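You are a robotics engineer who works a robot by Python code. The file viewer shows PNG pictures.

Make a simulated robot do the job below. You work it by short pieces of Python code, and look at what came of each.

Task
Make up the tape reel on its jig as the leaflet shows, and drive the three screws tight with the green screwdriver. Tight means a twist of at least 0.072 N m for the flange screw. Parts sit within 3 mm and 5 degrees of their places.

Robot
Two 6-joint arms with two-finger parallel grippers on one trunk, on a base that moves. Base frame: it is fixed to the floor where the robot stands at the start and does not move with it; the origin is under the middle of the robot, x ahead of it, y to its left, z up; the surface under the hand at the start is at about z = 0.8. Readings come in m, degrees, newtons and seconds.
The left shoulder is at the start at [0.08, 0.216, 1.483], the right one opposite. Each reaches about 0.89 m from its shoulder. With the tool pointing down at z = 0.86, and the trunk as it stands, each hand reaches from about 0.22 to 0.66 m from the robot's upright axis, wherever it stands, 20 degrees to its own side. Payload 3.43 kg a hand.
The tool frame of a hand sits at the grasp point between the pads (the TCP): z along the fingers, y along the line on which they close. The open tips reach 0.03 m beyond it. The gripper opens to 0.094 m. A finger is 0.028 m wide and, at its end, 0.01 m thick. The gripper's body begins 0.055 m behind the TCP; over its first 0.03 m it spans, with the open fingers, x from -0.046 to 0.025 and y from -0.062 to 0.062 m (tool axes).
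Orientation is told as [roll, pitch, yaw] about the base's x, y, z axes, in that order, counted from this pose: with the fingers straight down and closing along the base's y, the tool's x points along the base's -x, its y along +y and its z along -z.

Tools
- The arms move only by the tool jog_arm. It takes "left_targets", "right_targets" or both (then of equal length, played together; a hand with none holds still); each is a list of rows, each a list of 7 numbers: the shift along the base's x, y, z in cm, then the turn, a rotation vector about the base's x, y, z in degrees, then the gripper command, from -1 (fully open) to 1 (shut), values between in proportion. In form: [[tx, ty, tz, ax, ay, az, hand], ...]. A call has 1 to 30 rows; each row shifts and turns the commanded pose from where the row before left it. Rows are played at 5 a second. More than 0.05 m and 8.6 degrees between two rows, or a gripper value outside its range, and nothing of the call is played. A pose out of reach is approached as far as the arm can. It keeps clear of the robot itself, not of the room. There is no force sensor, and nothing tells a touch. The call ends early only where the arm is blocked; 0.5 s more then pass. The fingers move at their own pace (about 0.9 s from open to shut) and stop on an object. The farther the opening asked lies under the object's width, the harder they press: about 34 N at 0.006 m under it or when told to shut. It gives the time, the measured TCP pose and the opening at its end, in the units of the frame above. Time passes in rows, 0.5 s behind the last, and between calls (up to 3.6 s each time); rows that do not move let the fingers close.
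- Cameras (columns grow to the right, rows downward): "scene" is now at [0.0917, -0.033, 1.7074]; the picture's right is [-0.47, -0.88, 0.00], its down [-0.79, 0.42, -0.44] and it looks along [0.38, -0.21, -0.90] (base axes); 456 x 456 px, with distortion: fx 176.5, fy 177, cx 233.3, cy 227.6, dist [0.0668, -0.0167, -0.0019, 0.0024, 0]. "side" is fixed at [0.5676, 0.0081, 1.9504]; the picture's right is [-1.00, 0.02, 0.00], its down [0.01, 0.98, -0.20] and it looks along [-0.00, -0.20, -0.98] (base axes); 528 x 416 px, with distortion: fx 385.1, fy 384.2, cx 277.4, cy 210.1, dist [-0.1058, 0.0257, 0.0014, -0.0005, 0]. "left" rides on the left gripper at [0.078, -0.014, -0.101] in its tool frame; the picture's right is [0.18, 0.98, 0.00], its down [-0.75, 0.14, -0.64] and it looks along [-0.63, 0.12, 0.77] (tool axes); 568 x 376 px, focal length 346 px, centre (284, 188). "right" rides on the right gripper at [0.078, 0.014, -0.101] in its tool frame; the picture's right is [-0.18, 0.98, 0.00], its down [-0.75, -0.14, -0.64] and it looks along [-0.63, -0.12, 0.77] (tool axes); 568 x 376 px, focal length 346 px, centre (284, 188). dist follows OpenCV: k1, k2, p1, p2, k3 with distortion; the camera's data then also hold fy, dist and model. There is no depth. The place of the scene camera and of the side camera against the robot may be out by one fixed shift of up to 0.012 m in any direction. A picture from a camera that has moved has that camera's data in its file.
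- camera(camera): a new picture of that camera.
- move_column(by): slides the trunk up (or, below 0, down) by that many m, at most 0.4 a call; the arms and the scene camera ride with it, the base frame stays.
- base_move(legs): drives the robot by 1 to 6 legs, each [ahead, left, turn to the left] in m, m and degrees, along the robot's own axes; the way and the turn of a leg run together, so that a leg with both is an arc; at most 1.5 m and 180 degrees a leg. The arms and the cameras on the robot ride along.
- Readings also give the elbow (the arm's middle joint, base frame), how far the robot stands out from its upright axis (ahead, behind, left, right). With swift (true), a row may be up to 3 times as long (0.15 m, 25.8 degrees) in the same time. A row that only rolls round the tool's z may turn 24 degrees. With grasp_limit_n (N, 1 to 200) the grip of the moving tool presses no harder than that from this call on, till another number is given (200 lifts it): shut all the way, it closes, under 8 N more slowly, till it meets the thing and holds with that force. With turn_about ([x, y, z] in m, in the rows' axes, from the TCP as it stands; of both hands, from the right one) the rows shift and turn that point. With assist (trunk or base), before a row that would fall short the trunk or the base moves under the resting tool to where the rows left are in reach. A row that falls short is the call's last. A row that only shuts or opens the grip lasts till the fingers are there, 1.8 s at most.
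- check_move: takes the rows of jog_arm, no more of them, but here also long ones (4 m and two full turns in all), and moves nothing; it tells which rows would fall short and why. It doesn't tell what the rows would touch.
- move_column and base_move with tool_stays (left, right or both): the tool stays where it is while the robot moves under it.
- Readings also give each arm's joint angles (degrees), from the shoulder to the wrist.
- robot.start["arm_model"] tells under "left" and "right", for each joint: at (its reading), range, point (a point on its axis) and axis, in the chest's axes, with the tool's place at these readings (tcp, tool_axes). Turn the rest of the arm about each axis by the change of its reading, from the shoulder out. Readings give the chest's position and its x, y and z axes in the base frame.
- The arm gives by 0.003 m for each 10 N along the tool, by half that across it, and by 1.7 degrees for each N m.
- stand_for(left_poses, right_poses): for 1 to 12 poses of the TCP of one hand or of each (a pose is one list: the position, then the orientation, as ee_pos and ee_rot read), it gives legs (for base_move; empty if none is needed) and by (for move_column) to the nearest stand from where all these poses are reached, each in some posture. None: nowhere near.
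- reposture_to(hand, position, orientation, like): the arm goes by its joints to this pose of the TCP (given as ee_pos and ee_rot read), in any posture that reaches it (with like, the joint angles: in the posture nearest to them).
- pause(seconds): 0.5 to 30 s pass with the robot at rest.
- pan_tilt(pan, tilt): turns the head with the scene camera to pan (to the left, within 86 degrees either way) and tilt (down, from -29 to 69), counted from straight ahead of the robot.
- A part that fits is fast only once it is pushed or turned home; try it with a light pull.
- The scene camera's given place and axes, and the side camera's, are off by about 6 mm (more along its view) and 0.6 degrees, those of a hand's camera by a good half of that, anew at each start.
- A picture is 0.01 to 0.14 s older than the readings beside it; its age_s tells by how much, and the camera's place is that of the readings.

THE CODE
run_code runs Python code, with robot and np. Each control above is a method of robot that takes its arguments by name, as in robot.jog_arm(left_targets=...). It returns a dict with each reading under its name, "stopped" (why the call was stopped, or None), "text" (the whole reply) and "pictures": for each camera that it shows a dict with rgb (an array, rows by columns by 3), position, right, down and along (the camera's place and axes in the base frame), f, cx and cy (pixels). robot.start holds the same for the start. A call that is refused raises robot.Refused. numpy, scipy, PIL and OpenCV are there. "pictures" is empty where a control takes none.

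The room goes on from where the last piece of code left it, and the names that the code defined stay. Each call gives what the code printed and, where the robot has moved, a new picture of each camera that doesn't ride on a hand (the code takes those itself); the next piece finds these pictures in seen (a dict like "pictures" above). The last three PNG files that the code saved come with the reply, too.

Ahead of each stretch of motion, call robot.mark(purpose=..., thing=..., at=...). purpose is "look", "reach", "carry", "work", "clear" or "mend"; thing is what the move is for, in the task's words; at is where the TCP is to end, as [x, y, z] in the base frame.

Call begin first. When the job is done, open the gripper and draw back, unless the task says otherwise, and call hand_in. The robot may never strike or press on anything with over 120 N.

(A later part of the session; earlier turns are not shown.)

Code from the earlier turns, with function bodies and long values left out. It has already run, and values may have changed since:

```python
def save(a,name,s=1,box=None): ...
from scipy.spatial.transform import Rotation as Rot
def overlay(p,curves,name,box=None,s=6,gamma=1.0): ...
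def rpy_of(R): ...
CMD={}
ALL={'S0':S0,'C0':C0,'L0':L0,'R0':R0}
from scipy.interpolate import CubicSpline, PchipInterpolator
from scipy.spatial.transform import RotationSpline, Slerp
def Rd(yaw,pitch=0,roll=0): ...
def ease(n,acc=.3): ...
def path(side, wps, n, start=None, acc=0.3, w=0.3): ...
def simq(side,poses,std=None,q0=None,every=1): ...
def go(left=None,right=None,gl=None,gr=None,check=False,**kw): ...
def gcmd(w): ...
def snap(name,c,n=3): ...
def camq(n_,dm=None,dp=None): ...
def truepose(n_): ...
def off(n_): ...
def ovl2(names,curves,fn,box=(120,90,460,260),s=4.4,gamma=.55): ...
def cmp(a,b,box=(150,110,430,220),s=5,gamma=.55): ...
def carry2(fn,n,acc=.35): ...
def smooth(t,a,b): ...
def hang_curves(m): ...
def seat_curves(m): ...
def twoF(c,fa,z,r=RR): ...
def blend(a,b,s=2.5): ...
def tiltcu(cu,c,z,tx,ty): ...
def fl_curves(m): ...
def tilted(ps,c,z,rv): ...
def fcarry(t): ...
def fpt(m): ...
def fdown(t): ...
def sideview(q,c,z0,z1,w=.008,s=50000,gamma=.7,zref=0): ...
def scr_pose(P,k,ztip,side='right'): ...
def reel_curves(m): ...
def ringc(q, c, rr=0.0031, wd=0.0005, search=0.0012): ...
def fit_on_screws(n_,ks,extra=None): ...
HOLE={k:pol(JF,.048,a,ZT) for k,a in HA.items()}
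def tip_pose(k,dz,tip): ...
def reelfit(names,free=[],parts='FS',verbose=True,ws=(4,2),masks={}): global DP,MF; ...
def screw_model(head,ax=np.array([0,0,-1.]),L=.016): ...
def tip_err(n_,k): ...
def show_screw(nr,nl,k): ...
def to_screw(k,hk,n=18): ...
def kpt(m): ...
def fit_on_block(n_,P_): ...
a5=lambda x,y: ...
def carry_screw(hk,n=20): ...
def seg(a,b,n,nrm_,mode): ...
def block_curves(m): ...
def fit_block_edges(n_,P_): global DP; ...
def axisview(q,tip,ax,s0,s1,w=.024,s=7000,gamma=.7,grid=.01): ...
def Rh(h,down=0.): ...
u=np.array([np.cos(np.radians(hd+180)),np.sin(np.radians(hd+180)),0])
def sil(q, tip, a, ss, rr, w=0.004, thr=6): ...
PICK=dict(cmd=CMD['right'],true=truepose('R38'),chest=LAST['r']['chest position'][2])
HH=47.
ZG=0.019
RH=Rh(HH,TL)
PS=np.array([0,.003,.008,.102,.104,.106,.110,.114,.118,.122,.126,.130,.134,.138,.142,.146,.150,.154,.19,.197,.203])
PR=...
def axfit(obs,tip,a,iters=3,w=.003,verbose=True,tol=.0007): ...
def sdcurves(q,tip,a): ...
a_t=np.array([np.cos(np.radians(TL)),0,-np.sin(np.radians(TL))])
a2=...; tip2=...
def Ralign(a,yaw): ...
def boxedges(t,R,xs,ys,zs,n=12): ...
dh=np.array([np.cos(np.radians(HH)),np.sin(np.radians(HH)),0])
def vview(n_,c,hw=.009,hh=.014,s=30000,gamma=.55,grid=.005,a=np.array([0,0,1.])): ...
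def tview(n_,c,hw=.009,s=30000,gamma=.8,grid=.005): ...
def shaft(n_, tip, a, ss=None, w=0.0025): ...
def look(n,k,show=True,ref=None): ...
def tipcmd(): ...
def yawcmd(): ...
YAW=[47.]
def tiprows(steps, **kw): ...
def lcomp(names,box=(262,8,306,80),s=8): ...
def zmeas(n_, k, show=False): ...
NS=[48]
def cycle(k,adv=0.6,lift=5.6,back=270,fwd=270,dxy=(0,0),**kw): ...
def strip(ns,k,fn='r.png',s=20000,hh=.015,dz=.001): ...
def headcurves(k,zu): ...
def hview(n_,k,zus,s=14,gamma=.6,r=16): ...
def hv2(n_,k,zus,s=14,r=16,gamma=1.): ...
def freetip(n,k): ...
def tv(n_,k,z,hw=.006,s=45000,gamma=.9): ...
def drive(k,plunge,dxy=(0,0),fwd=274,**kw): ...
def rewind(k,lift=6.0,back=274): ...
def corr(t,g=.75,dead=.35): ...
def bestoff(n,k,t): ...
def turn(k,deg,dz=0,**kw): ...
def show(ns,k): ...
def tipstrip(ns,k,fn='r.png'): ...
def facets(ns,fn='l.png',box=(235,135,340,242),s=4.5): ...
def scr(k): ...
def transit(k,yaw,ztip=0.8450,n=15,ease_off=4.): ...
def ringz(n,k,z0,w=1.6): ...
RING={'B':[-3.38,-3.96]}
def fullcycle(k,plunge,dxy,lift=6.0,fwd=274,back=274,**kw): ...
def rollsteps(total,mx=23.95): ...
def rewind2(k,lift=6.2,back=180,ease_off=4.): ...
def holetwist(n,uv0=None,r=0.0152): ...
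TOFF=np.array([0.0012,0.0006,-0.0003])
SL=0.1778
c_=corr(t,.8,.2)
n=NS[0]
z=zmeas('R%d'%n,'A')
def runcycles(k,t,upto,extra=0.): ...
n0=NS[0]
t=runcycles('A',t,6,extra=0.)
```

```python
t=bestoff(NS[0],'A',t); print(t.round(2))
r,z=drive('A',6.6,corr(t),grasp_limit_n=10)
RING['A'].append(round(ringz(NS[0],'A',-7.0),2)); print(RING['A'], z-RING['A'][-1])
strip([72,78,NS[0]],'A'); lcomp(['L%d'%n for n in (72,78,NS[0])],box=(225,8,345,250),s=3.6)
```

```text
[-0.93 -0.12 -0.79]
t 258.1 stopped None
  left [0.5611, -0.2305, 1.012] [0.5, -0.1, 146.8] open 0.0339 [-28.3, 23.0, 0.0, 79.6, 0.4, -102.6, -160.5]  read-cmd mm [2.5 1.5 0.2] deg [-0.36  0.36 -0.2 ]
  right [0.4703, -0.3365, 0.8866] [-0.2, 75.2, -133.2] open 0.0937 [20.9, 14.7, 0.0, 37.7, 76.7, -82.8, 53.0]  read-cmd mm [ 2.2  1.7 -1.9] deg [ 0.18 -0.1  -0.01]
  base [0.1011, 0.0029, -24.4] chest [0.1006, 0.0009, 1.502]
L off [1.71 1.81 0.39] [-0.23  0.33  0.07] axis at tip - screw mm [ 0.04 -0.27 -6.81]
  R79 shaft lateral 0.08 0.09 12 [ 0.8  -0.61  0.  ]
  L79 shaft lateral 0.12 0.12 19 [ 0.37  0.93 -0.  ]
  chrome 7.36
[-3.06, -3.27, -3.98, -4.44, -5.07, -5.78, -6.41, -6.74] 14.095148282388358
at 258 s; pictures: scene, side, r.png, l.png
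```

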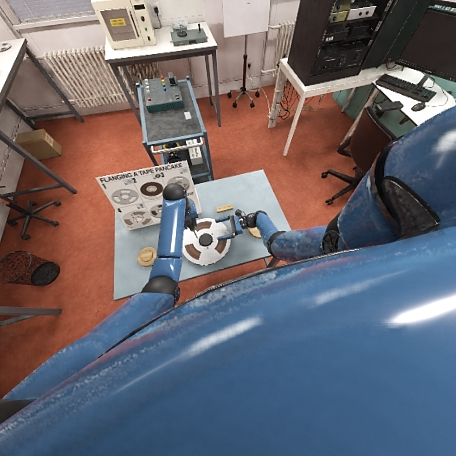

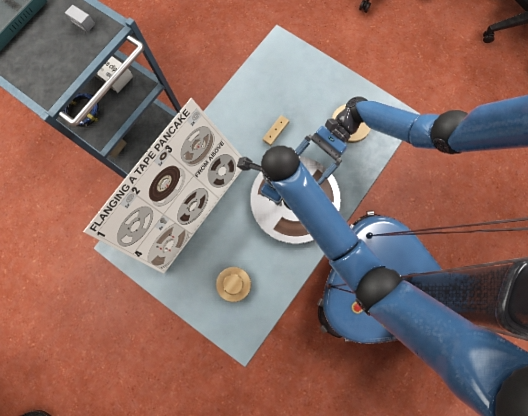

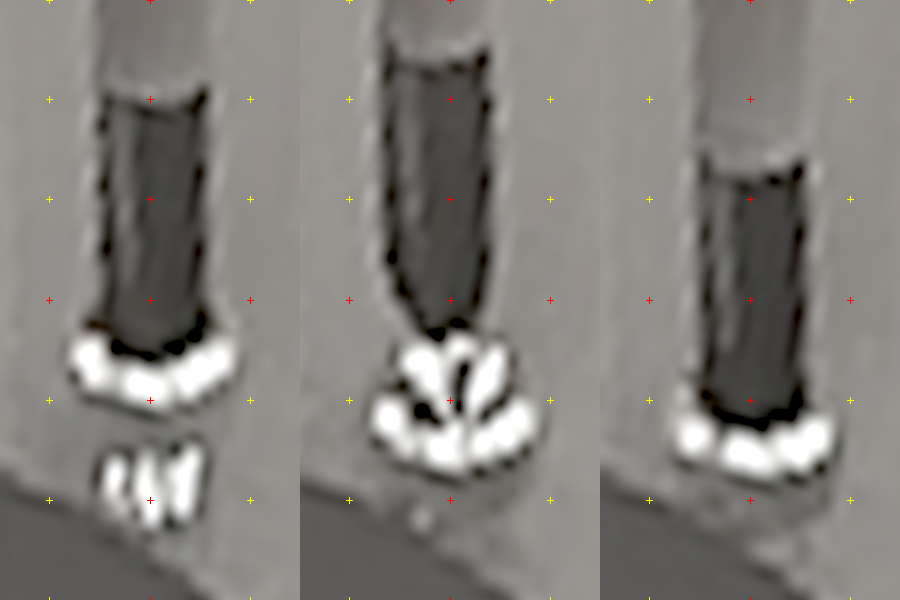

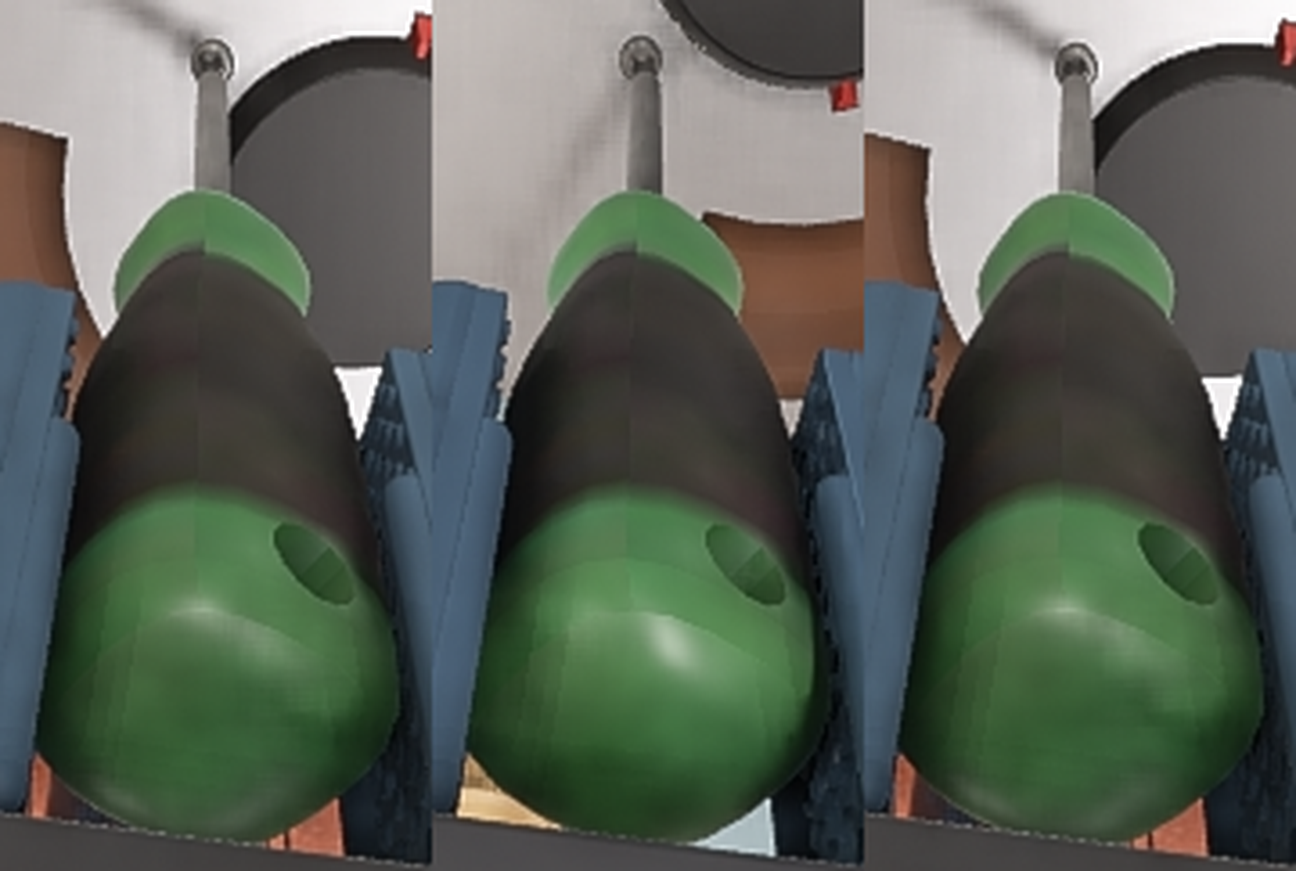

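```python
t=rewind('A',lift=6.2); n0=NS[0]; t=bestoff(n0,'A',t); print(t.round(2))
assert np.linalg.norm(t[:2])<2.2
r,z=drive('A',6.2+1.2,corr(t),fwd=94,grasp_limit_n=11)
print('ring',ringz(NS[0],'A',-7.0),z)
strip([79,n0,NS[0]],'A'); lcomp(['L%d'%n for n in (79,n0,NS[0])],box=(225,8,345,250),s=3.6)
```

```text
t 261.3 stopped None
  left [0.5619, -0.2316, 1.0181] [0.4, -0.1, 60.9] open 0.0339 [-28.4, 23.5, 0.0, 79.9, 0.1, -103.6, 113.7]  read-cmd mm [ 2.5 -0.2  0.1] deg [ 0.28  0.3  -0.1 ]
  right [0.4707, -0.3367, 0.8864] [-0.3, 75.1, -133.3] open 0.0937 [20.9, 14.7, 0.0, 37.8, 76.7, -82.8, 53.0]  read-cmd mm [ 2.6  1.5 -2.1] deg [ 0.13 -0.01 -0.01]
  base [0.1011, 0.0029, -24.4] chest [0.1022, 0.0002, 1.5033]
L off [ 2.5   0.22 -0.88] [0.22 0.38 0.04] axis at tip - screw mm [ 1.52  0.17 -1.87]
  R80 shaft lateral 0.99 0.13 13 [ 0.8 -0.6  0. ]
  L80 shaft lateral 1.43 0.23 22 [ 0.96 -0.27  0.  ]
free tip - screw (mm) [ 1.45 -0.58 -1.87] lateral 1.51 depth 0.41 chrome 13.06 chrome-z 14.94
[ 1.11 -0.33 -1.87]
t 263.4 stopped None
  left [0.5623, -0.2319, 1.0104] [-0.1, -0.2, -32.7] open 0.0333 [-28.3, 23.3, 0.0, 78.9, 0.2, -102.1, 20.1]  read-cmd mm [ 3.1  0.1 -0.2] deg [-0.19 -0.11  0.3 ]
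  right [0.4703, -0.3365, 0.8866] [-0.2, 75.1, -133.2] open 0.0937 [20.9, 14.7, 0.0, 37.8, 76.7, -82.8, 53.0]  read-cmd mm [ 2.2  1.7 -1.9] deg [ 0.11 -0.03 -0.01]
  base [0.1011, 0.0029, -24.4] chest [0.1009, 0.0007, 1.5019]
L off [ 3.26  0.45 -0.48] [-0.23  0.05  0.49] axis at tip - screw mm [ 3.13 -1.64 -8.87]
  R81 shaft lateral 0.43 0.21 14 [ 0.8  -0.61  0.  ]
  L81 shaft lateral -0.14 0.04 22 [-0.39 -0.92  0.  ]
  chrome 7.39
ring -6.871021026750096 7.389969835015744
at 263 s; pictures: scene, side, r.png, l.png
```

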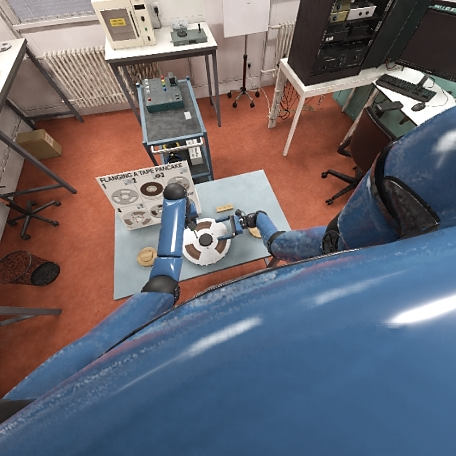

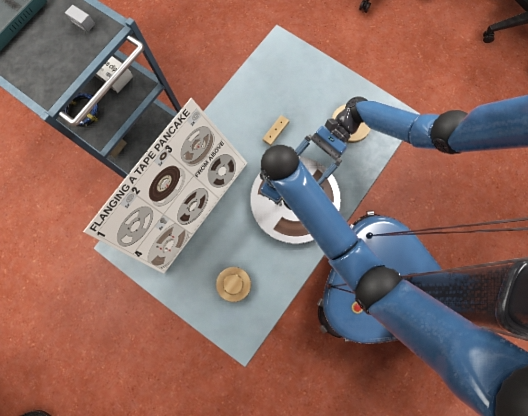

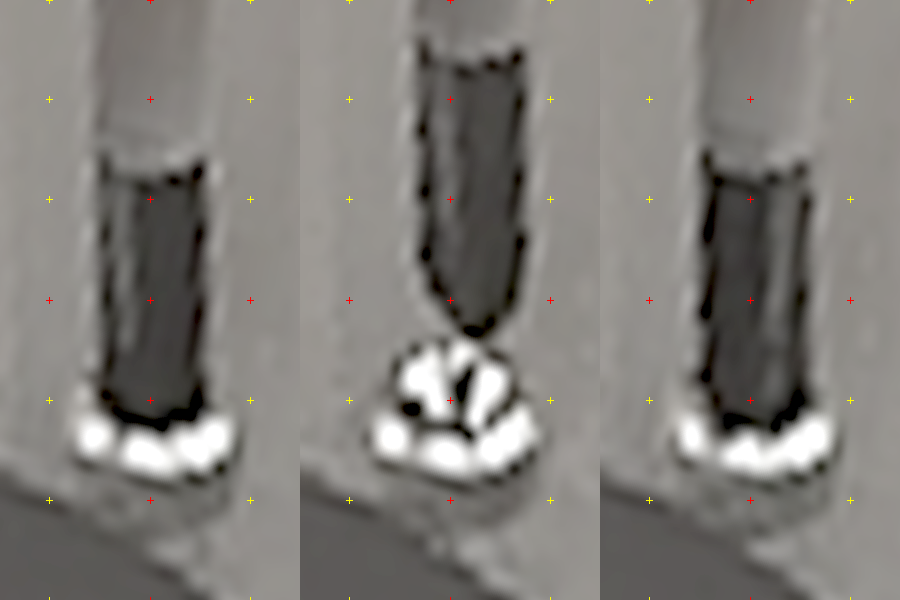

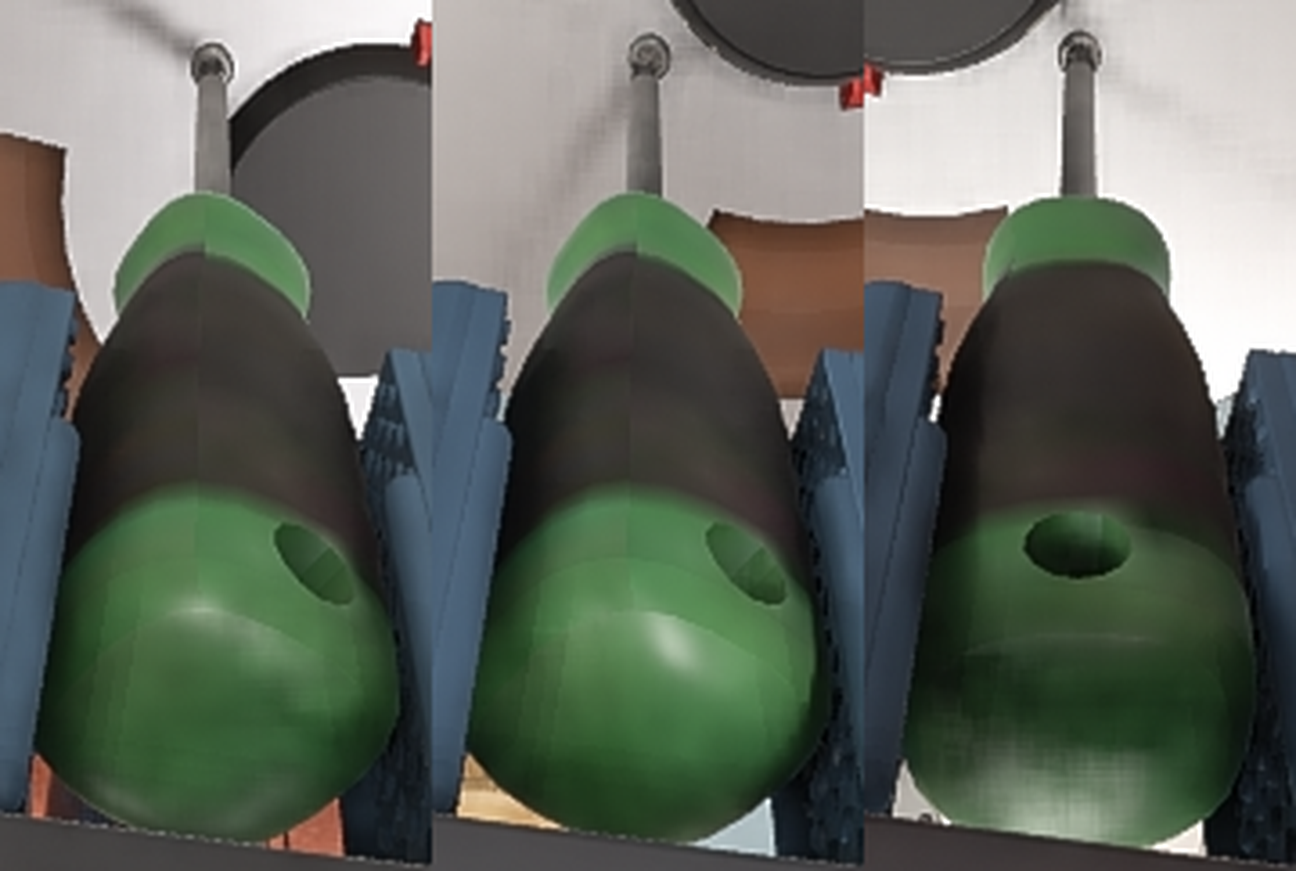

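```python
r=tiprows([(0,0,-0.5,-4),(0,0,0,-5),(0,0,0,-5)]); NS[0]+=1; n=NS[0]; look(n,'A',show=False); print('chrome',zmeas('R%d'%n,'A'),'ring',ringz(n,'A',-7.))
tipstrip([79,81,n],'A'); lcomp(['L%d'%m for m in (81,n)],box=(225,8,345,250),s=3.6)
def holepx(n):
    g=ALL['L%d'%n]['rgb'].astype(float)[...,1]; return g
print(holetwist(81,(284.2,159.4)))
```

```text
t 264.4 stopped None
  left [0.561, -0.2308, 1.011] [0.0, -0.1, -46.4] open 0.0334 [-28.5, 23.1, 0.0, 79.3, 0.0, -102.2, 6.5]  read-cmd mm [1.8 1.4 0.9] deg [-0.07 -0.07  0.6 ]
  right [0.4704, -0.3366, 0.8866] [-0.3, 75.1, -133.2] open 0.0937 [20.9, 14.7, 0.0, 37.8, 76.7, -82.8, 53.1]  read-cmd mm [ 2.3  1.6 -1.9] deg [ 0.13 -0.01  0.09]
  base [0.1011, 0.0029, -24.4] chest [0.101, 0.0006, 1.5019]
L off [ 1.92  0.4  -0.21] [-0.04 -0.    0.68] axis at tip - screw mm [ 1.91 -1.28 -9.11]
  R82 shaft lateral 0.35 0.12 13 [ 0.8 -0.6  0. ]
  L82 shaft lateral -0.13 0.04 22 [-0.59 -0.81  0.  ]
chrome 7.304261105912113 ring -6.860401517696968
(np.float64(100.27186862738617), array([ 0.015 , -0.0027, -0.0159]))
at 264 s; pictures: scene, side, r.png, l.png
```

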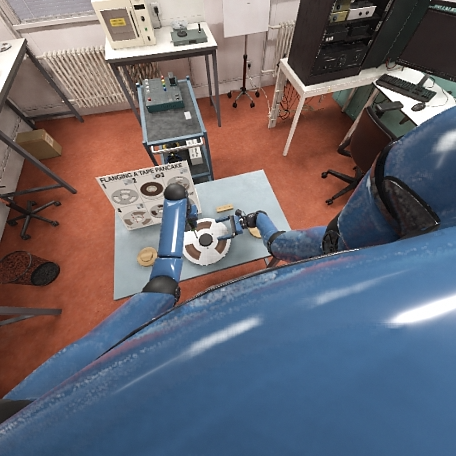

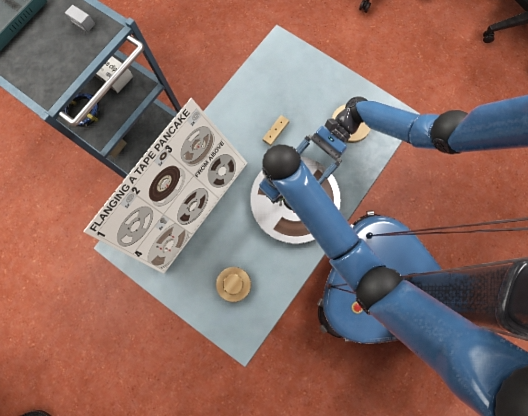

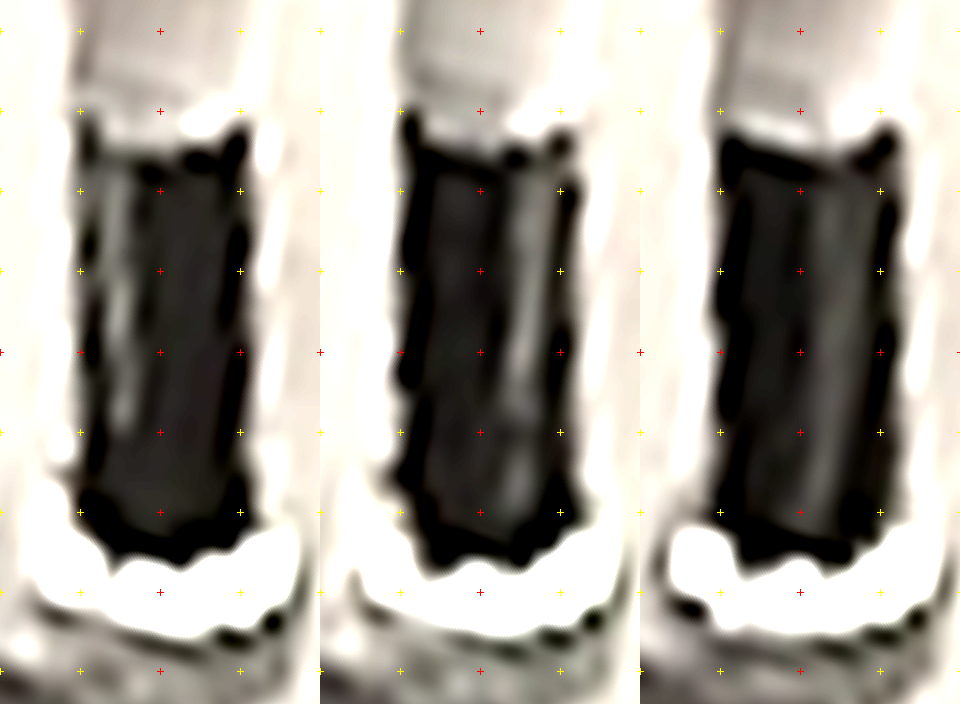

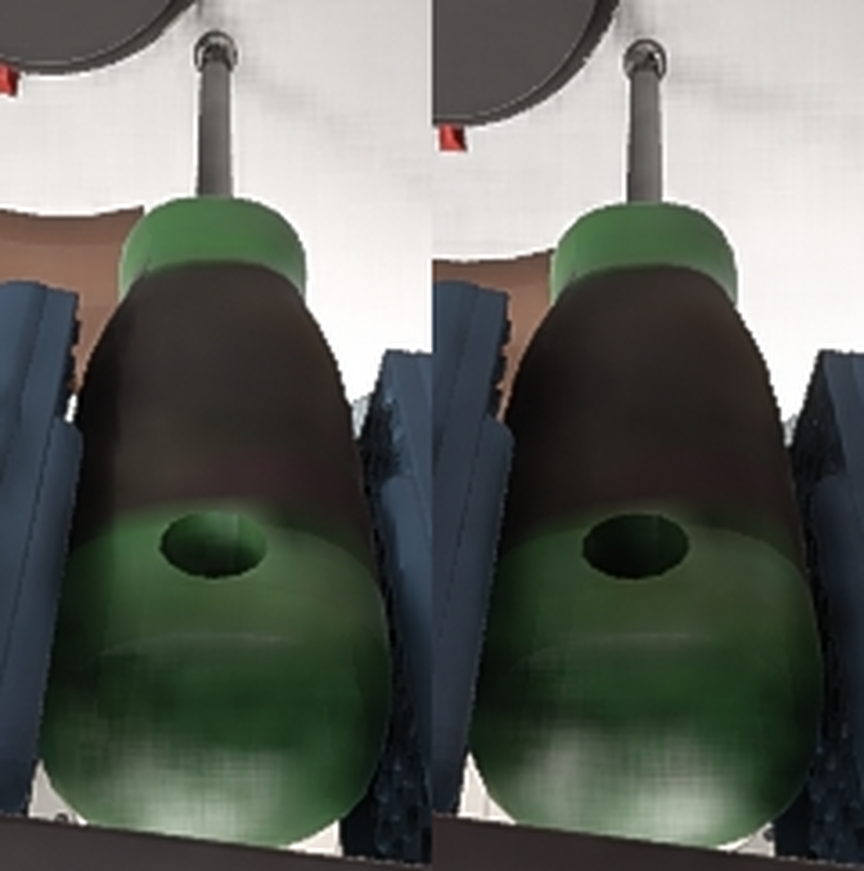

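```python
SL=0.1766; ECC=np.array([0.0015,-0.0003,SL]); SG2=0.126
t0=tipcmd(); y0=YAW[0]; print(t0,y0)
YR=-138.; t1=scr('C')*[1,1,0]+[0,0,0.866]-TOFF
P=[(t0,y0+4),(t0+[0,0,.004],y0+4),(t0+[0,0,.011],y0+4)]; n=14
u1=np.clip(ease(n,.3),0,1); u2=np.clip(ease(n,.15),0,1); zz=PchipInterpolator([0,.25,.6,1],[t0[2]+.011,.858,.865,t1[2]])(np.arange(1,n+1)/n)
P+=[(np.r_[(t0+(t1-t0)*a)[:2],z],y0+4+(YR-y0-4)*b) for a,b,z in zip(u1,u2,zz)]
pl=[(t-Rd(y)@ECC,Rd(y)) for t,y in P]
ROFF=np.array([.0025,.0012,-.002])
TH2=scr('C')*[1,1,0]+[0,0,0.866+SG2]-RH[:,2]*ZG
PRE=TH2-dh*0.034+[0,0,-0.010]-ROFF
pr=[CMD['right']]*5+path('right',[(PRE,RH)],12)
gr=[-1]*5+list(np.linspace(-1,gcmd(.056),12))
print(simq('left',pl,every=4).round(1)); print(simq('right',pr,every=4).round(1))
print(np.round([np.r_[a[0],b[0]] for a,b in zip(pl,pr)],3)[::2])
go(pl,pr,1.0,gr,check=True)
```

```text
[ 0.5579 -0.2313  0.8335] -47.00000000000013
[[ -28.8   23.2    0.    79.1    0.  -102.3   10.2    0.    12.7]
 [ -29.4   23.9    0.    81.6    0.  -105.5    1.2    0.     9.5]
 [ -32.6   25.7    0.    80.4    0.  -106.1  -25.9    0.     8.9]
 [ -35.8   27.7    0.    77.7    0.  -105.4  -53.     0.     9.6]
 [ -37.7   29.     0.    75.7    0.  -104.7  -75.9    0.    10.3]
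 [ -37.7   29.     0.    75.7    0.  -104.7  -75.9    0.    10.3]]
[[ 21.3  13.5   0.   40.4  76.3 -83.3  54.4   0.   31.7]
 [ 21.3  13.5   0.   40.4  76.3 -83.3  54.4   0.   31.7]
 [ 21.5  10.3   0.   49.2  78.1 -86.4  59.6   0.   28.6]
 [ 21.8   7.1   0.   59.2  81.6 -89.7  66.1   0.   25.3]
 [ 21.8   5.5   0.   64.8  84.3 -91.4  70.1   0.   23.6]
 [ 21.8   5.5   0.   64.8  84.3 -91.4  70.1   0.   23.6]]
[[ 0.559 -0.232  1.01   0.468 -0.338  0.888]
 [ 0.559 -0.232  1.021  0.468 -0.338  0.888]
 [ 0.556 -0.237  1.03   0.468 -0.338  0.888]
 [ 0.548 -0.248  1.036  0.468 -0.338  0.897]
 [ 0.538 -0.26   1.039  0.469 -0.338  0.916]
 [ 0.529 -0.272  1.041  0.47  -0.338  0.937]
 [ 0.52  -0.285  1.042  0.47  -0.338  0.958]
 [ 0.511 -0.295  1.043  0.471 -0.338  0.977]
 [ 0.508 -0.3    1.043  0.471 -0.338  0.986]]
left_targets 17 max step cm 0.80 deg 7.58
right_targets 17 max step cm 1.03 deg 1.07
every row is in reach
at 264 s; pictures: scene, side
```

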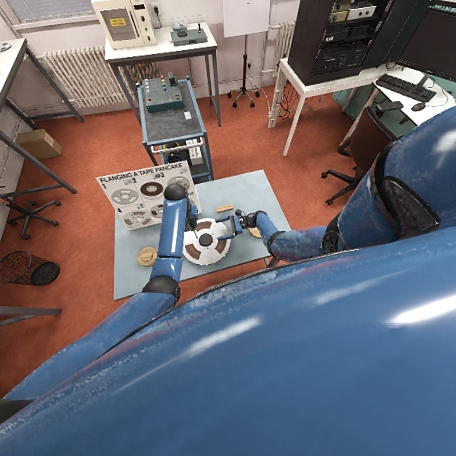

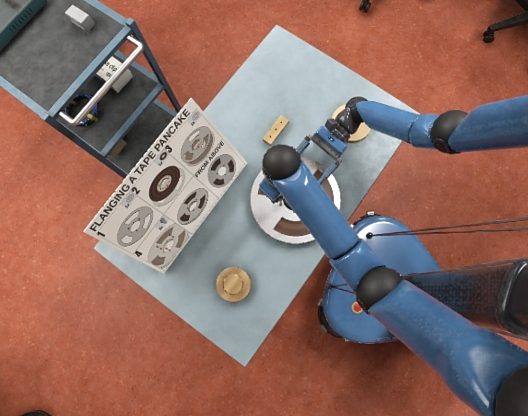

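```python
print('C',ringz(82,'C',-8.4),'B',ringz(82,'B',-7.4),'A',ringz(82,'A',-6.9))
robot.mark(purpose='carry',thing='green screwdriver',at=[float(v) for v in pl[-1][0]])
r=go(pl,pr,1.0,gr,grasp_limit_n=20); YAW[0]=YR
p=snap('R83','right',4); l=snap('L83','left',4)
save(l['rgb'],'l.png',2); save(p['rgb'],'r.png',2)
reelfit(['R83','L83'],parts='F',ws=(5,3,2))
print(off('R83'),off('L83'))
```

```text
C -8.500250663367243 B -7.378915539022623 A -6.860401517696968
t 268.3 stopped None
  left [0.5085, -0.2999, 1.0441] [0.1, 0.3, -138.0] open 0.0333 [-37.7, 28.9, 0.0, 75.9, -0.3, -104.7, -76.0]  read-cmd mm [ 0.6 -0.4  1.2] deg [ 0.13 -0.29 -0.  ]
  right [0.4755, -0.3351, 0.9836] [-2.0, 84.9, -135.0] open 0.0559 [21.2, 5.8, 0.0, 64.2, 84.3, -90.6, 70.0]  read-cmd mm [ 4.1  2.5 -2. ] deg [-0.02  0.26 -0.01]
  base [0.1011, 0.0029, -24.4] chest [0.1013, 0.0004, 1.5019]
R83F:63/0.17  L83F:74/0.16  

R83 [-0.72 -0.36 -0.22] [-0.02  0.02  0.18]
L83 [-0.01  0.37 -0.4 ] [0.08 0.06 0.2 ]
(array([ 3.4003,  1.285 , -2.7152]), array([-0.0589,  0.2971,  0.2069])) (array([ 0.7889, -0.0593,  0.044 ]), array([ 0.1861, -0.1767,  0.2087]))
at 268 s; pictures: scene, side, l.png, r.png
```

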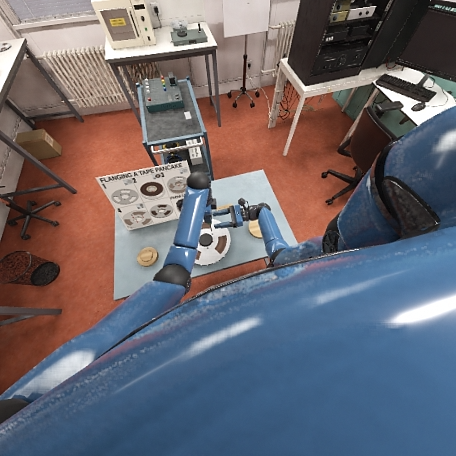

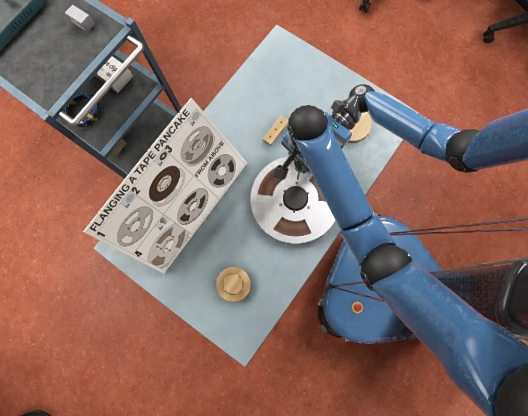

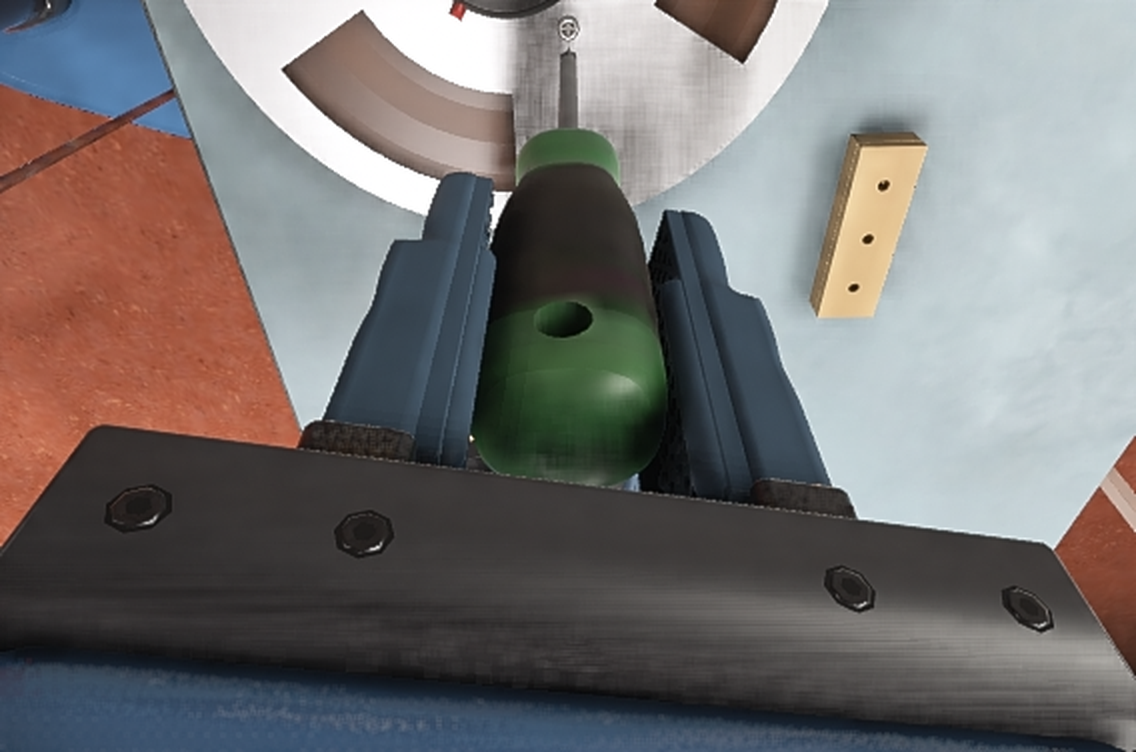

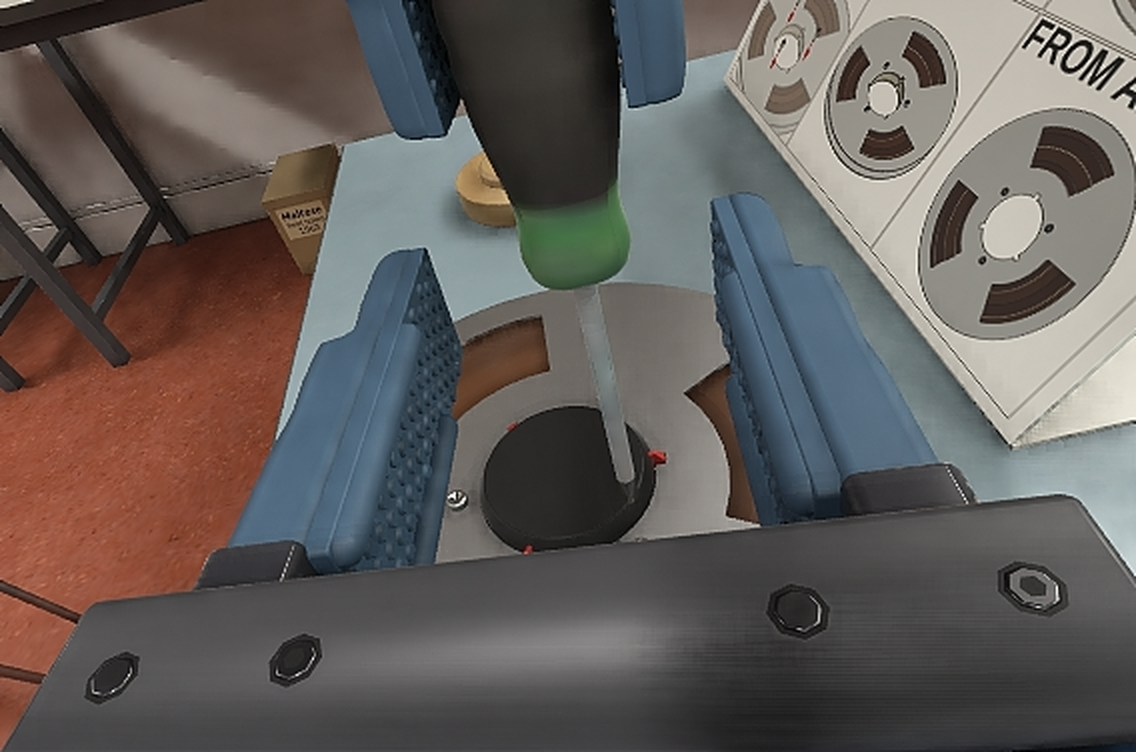

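```python
tl,Rl=truepose('L83'); tipb=tl+Rl@ECC; ab=tl-tipb; ab/=np.linalg.norm(ab); print(tipb,ab)
ss=np.r_[np.arange(.022,.095,.008),np.arange(.106,.160,.004)]
o=sil(camq('R83'),tipb,ab,ss,np.interp(ss,PS,PR),w=.003); print(np.c_[o[:,0]*1000,(o[:,1]+o[:,2])*500,(o[:,2]-o[:,1])*500].round(2))
th=np.linspace(0,2*np.pi,30)[:,None]; b1=np.cross(ab,[1,0,0]); b1/=np.linalg.norm(b1); b2=np.cross(ab,b1)
rg=lambda s,r: tipb+ab*s+r*(np.cos(th)*b1+np.sin(th)*b2)
for n_,fn,bx,s in(('R83','r.png',(170,0,380,280),3.6),('L83','l.png',(215,0,355,250),4)):
    q=camq(n_); overlay(q,sdcurves(q,tipb,ab)+[rg(.0164,.003),rg(.122,.0118),boxedges(tl,Rl,(-.014,.014),(-.0185,.0185),(0.029,.03))],fn,bx,s,.7)
q=camq('R40'); tipb,ab,(tb_,ab_)=tip2,a2,(tipb,ab); b1=np.cross(ab,[1,0,0]); b1/=np.linalg.norm(b1); b2=np.cross(ab,b1)
overlay(q,sdcurves(q,tipb,ab)+[rg(.122,.0118)],'f.png',(170,0,380,280),3.6,.7); tipb,ab=tb_,ab_
```

```text
[ 0.5102 -0.2978  0.8664] [-0.0082 -0.0102  0.9999]
[[ 22.    -0.24   3.09]
 [ 30.    -0.25   3.14]
 [ 38.    -0.33   3.11]
 [ 46.    -0.22   3.17]
 [ 54.    -0.51   3.  ]
 [ 62.     0.37   2.44]
 [ 70.     0.23   2.6 ]
 [ 78.    -0.42   3.18]
 [ 86.    -0.39   3.09]
 [ 94.    -0.2    2.95]
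 [106.    -0.48  12.67]
 [110.    -0.57  13.  ]
 [114.    -0.68  12.49]
 [118.    -0.7   11.94]
 [122.    -0.44  11.69]
 [126.    -0.47  12.48]
 [130.    -0.56  13.16]
 [134.    -0.46  13.97]
 [138.    -0.55  14.67]
 [142.    -0.57  15.32]
 [146.    -0.6   15.65]
 [150.    -0.84  16.09]
 [154.    -0.47  16.34]
 [158.    -0.64  15.88]]
at 268 s; pictures: r.png, l.png, f.png
```

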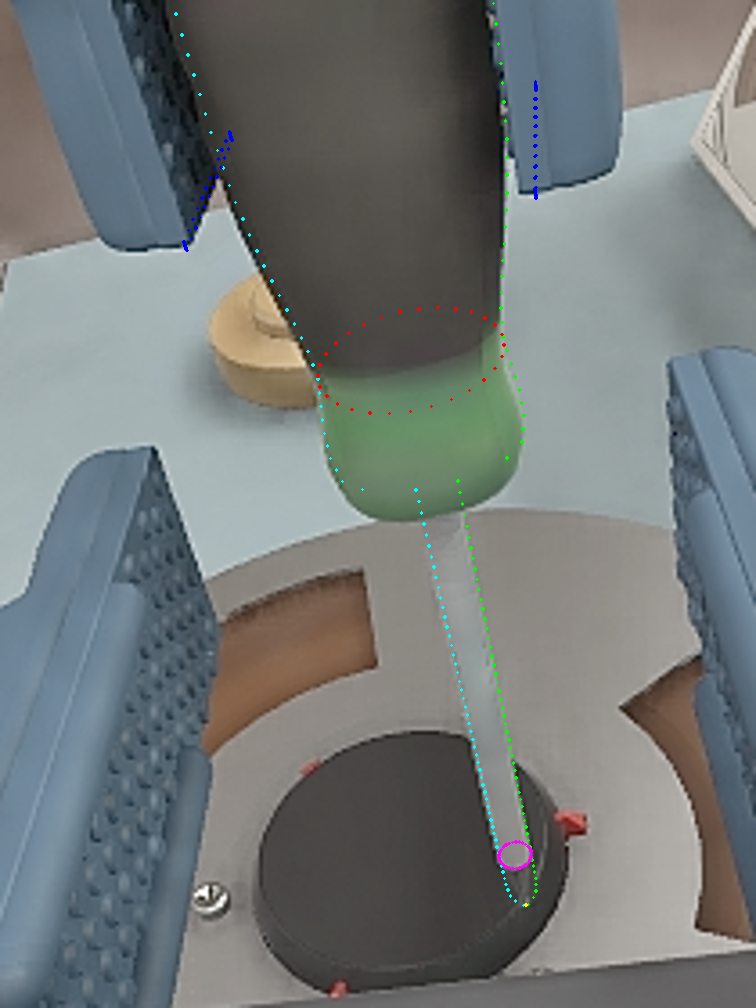

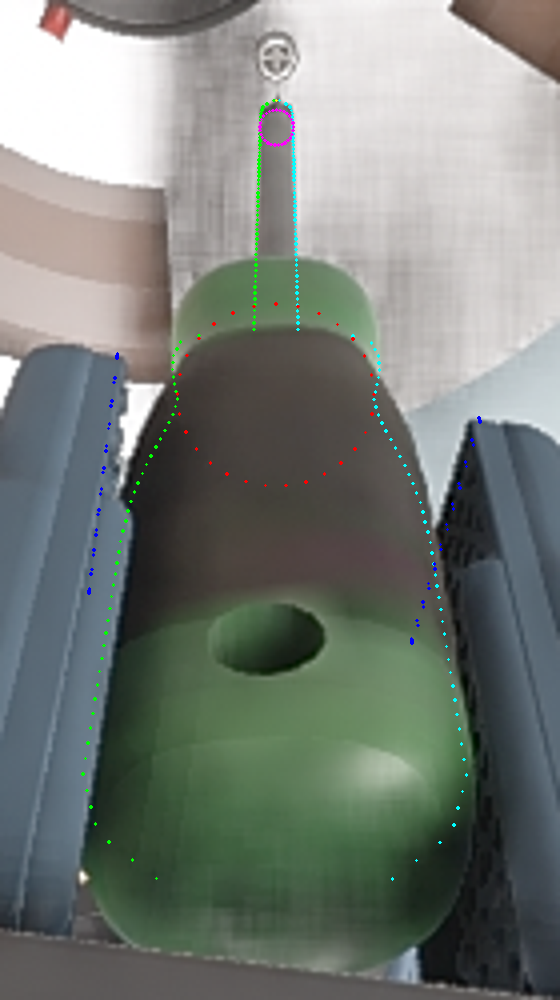

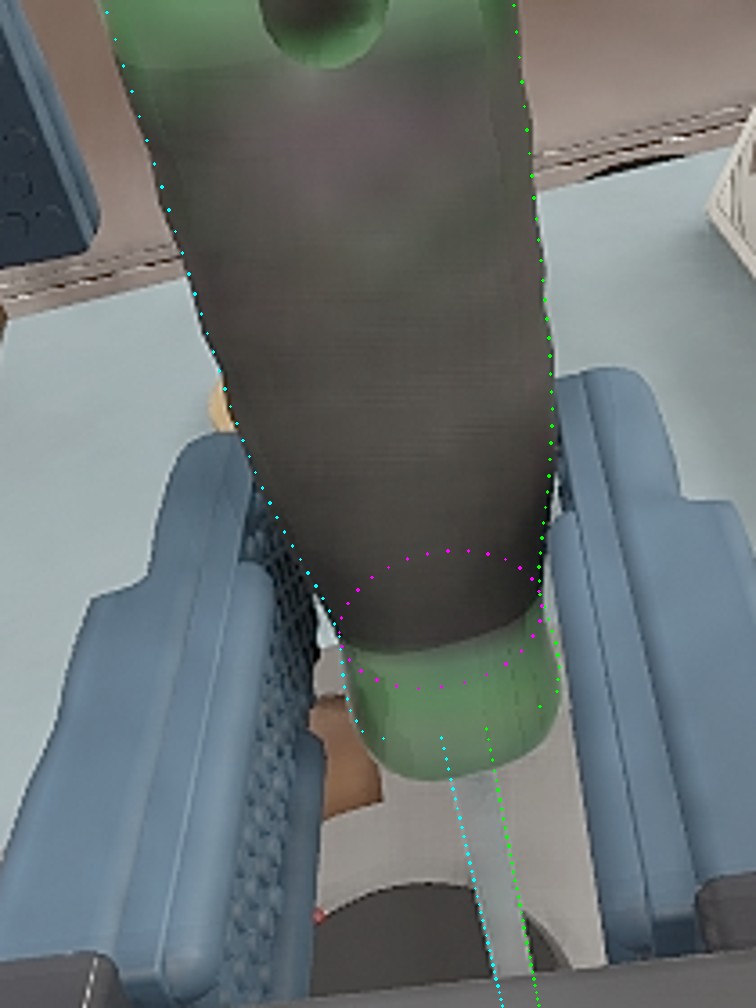

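```python
RH2=Rh(HH,4.15); e_=np.array([np.sin(np.radians(HH)),-np.cos(np.radians(HH)),0])
TG=tipb+ab*SG2-e_*0.0005-RH2[:,2]*ZG; o_,ro_=off('R83'); print(TG,TG-truepose('R83')[0])
pr=path('right',[(TG-o_/1000,Rot.from_rotvec(-np.radians(ro_)).as_matrix()@RH2)],6); pr+=[pr[-1]]*2
gr=[gcmd(.056),gcmd(.054),gcmd(.05),gcmd(.046),gcmd(.043),gcmd(.04),gcmd(.038),1.0]
robot.mark(purpose='reach',thing='green screwdriver',at=[float(v) for v in TG])
r=go(right=pr,gr=gr,grasp_limit_n=30)
p=snap('R84','right',4); l=snap('L84','left',4)
save(l['rgb'],'l.png',2); save(p['rgb'],'r.png',2)
print(off('R84'),off('L84'))
```

```text
[ 0.4958 -0.3126  0.9937] [0.021  0.0237 0.0108]
t 271.6 stopped None
  left [0.5103, -0.2993, 1.0417] [0.1, 0.3, -138.0] open 0.0333 [-37.7, 28.9, 0.0, 75.8, -0.3, -104.6, -76.0]  read-cmd mm [ 2.4  0.2 -1.2] deg [ 0.13 -0.29 -0.  ]
  right [0.4971, -0.312, 0.9954] [-0.4, 86.1, -133.2] open 0.0295 [16.3, 5.2, 0.0, 66.2, 87.1, -86.7, 71.6]  read-cmd mm [ 4.7  1.9 -1. ] deg [0.14 0.15 0.41]
  base [0.1011, 0.0029, -24.4] chest [0.1013, 0.0005, 1.5019]
(array([ 4.4569,  0.3894, -1.62  ]), array([0.1823, 0.0938, 0.375 ])) (array([ 1.8819, -0.1313, -1.0174]), array([ 0.0964, -0.2719,  0.016 ]))
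at 272 s; pictures: scene, side, l.png, r.png
```

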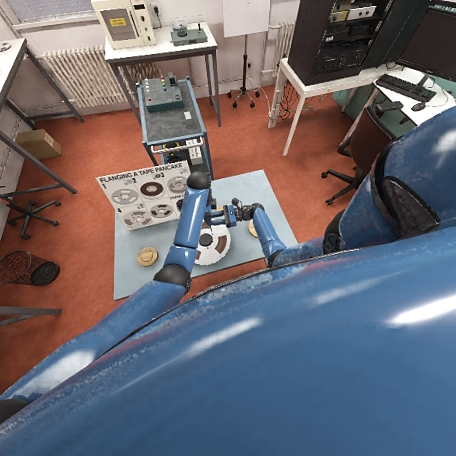

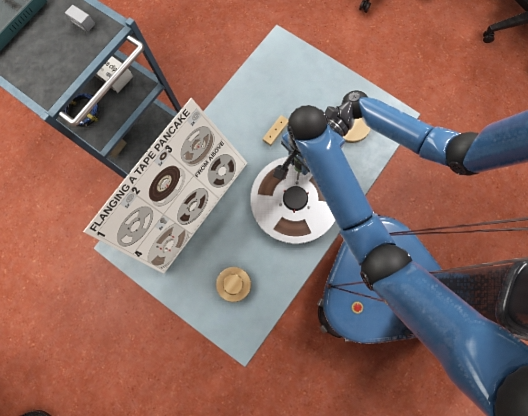

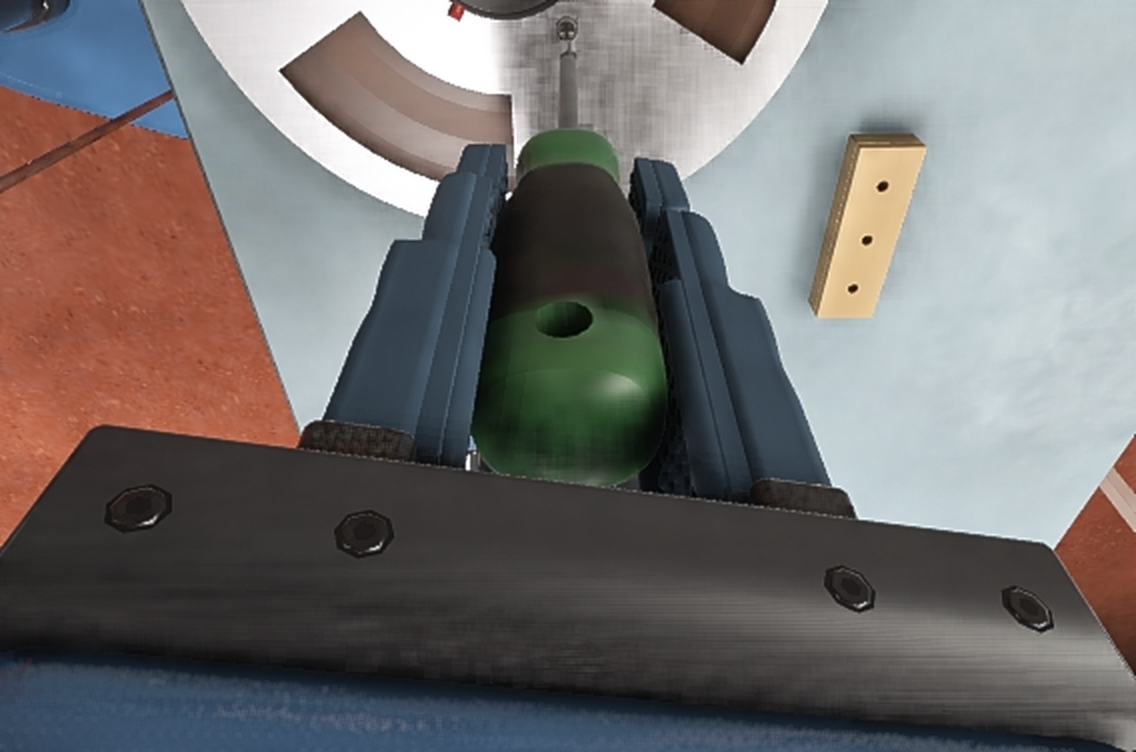

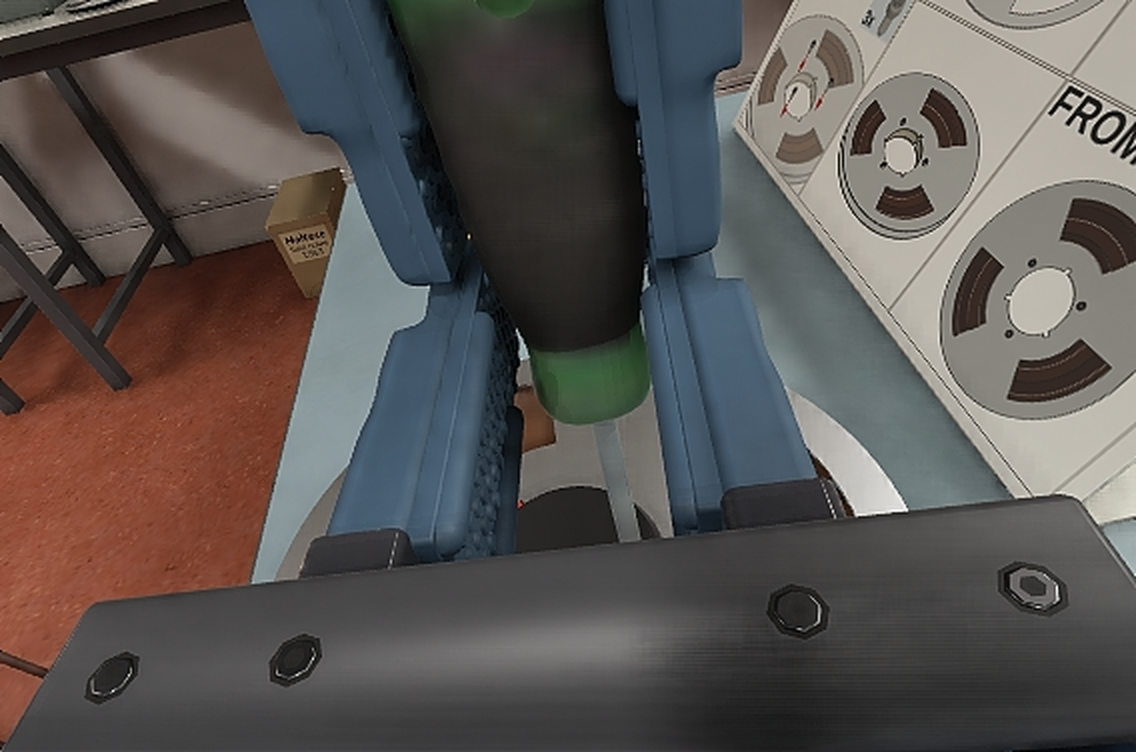

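```python
tl,Rl=truepose('L84'); tr,Rr=truepose('R84'); tb=tl+Rl@ECC; abb=tl-tb; abb/=np.linalg.norm(abb)
print('axis in right tool',(Rr.T@(tb+abb*SG2-tr)*1000).round(1),np.degrees(np.arcsin((Rr.T@abb)[1:])).round(2))
p0,R0=CMD['left']; d42=np.array([np.cos(np.radians(42)),np.sin(np.radians(42)),0])
pl=[(p0,R0)]*2+path('left',[(p0+d42*.022+[0,0,.008],R0),(p0+d42*.05+[0,0.005,.02],Rd(-134,-2)),(np.array([0.545,-0.17,1.09]),Rd(-115,-16)),(np.array([0.525,-0.07,1.105]),Rd(-97,-30))],17,acc=.2)
pl+=[pl[-1]]*4
gl=[gcmd(.05),gcmd(.07)]+[-1]*21
p0,R0=CMD['right']; RP=PICK['cmd'][1]; PP=PICK['cmd'][0]+[0,0,0.208]-u*0.0035
pr=[(p0,R0)]*6+path('right',[(np.array([0.555,-0.425,1.025]),Slerp([0,1],Rot.from_matrix([R0,RP]))(.45).as_matrix()),(PP,RP)],17)
print(PP,rpy_of(RP))
print(simq('left',pl,every=3).round(1)); print(simq('right',pr,every=4).round(1))
# handle against the left fingers
for i in range(0,14):
    (a,Ra),(b,Rb)=pl[i],pr[i]; hs=np.array([b+Rb@(np.array([0,0,ZG])+a_t*(s-SG2)) for s in(.16,.18,.203)]); print(i,((hs-a)@Ra*1000).round(0).tolist())
go(pl,pr,gl,1.0,check=True)
```

```text
axis in right tool [-2.2  0.1 19.8] [-0.1  -4.58]
[ 0.6163 -0.5596  1.0425] [   0.     0.  -129.4]
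[[ -37.8   28.9    0.    75.8    0.  -104.7  -75.8    0.    10.3]
 [ -35.7   28.4    0.    77.9   -0.  -106.3  -78.     0.     8.7]
 [ -29.5   24.9    0.    87.     4.1 -110.9  -75.4    0.     4.1]
 [ -22.9   18.1    0.    99.6   12.  -114.   -68.2    0.     1. ]
 [ -15.1   10.9    0.   110.7   19.8 -113.9  -62.3    0.     1.1]
 [  -7.     2.5    0.   121.    26.3 -111.9  -58.4    0.     3.1]
 [  -1.3   -2.8    0.   126.2   30.3 -110.1  -57.3    0.     4.9]
 [  -1.3   -2.8    0.   126.2   30.3 -110.1  -57.3    0.     4.9]
 [  -1.3   -2.8    0.   126.2   30.3 -110.1  -57.3    0.     4.9]]
[[ 16.8   4.5   0.   67.5  86.9 -86.9  72.    0.   28.1]
 [ 16.8   4.5   0.   67.5  86.9 -86.9  72.    0.   28.1]
 [ 17.4   6.6   0.   71.7  78.4 -86.5  78.4   0.   28.5]
 [ 16.3  17.1   0.   75.3  53.7 -90.   91.9   0.   25. ]
 [ 12.3  31.6   0.   65.6  27.6 -93.9  96.4   0.   21.1]
 [  8.1  48.9   0.   39.6   3.9 -87.9  96.9   0.   27.1]
 [  7.5  53.8   0.   30.2   0.  -84.   97.5   0.   28.2]]
0 [[-3.0, -1.0, 14.0], [-3.0, -1.0, -6.0], [-4.0, -1.0, -29.0]]
1 [[-3.0, -1.0, 14.0], [-3.0, -1.0, -6.0], [-4.0, -1.0, -29.0]]
2 [[-8.0, -1.0, 16.0], [-8.0, -2.0, -4.0], [-9.0, -2.0, -27.0]]
3 [[-22.0, -1.0, 21.0], [-22.0, -1.0, 1.0], [-23.0, -2.0, -22.0]]
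4 [[-40.0, -2.0, 28.0], [-41.0, -2.0, 8.0], [-41.0, -2.0, -15.0]]
5 [[-55.0, -2.0, 36.0], [-56.0, -2.0, 16.0], [-57.0, -2.0, -7.0]]
6 [[-65.0, 8.0, 43.0], [-66.0, 8.0, 23.0], [-68.0, 8.0, 0.0]]
7 [[-77.0, 22.0, 51.0], [-78.0, 22.0, 31.0], [-79.0, 22.0, 8.0]]
8 [[-92.0, 40.0, 60.0], [-93.0, 40.0, 40.0], [-93.0, 40.0, 17.0]]
9 [[-111.0, 59.0, 71.0], [-110.0, 59.0, 51.0], [-110.0, 60.0, 28.0]]
10 [[-132.0, 77.0, 84.0], [-130.0, 78.0, 65.0], [-129.0, 80.0, 42.0]]
11 [[-155.0, 92.0, 101.0], [-152.0, 95.0, 81.0], [-149.0, 97.0, 58.0]]
12 [[-179.0, 106.0, 120.0], [-175.0, 109.0, 101.0], [-171.0, 113.0, 78.0]]
13 [[-203.0, 117.0, 142.0], [-198.0, 122.0, 124.0], [-193.0, 127.0, 102.0]]
left_targets 23 max step cm 1.96 deg 4.29
right_targets 23 max step cm 2.12 deg 6.65
every row is in reach
at 272 s; pictures: scene, side
```

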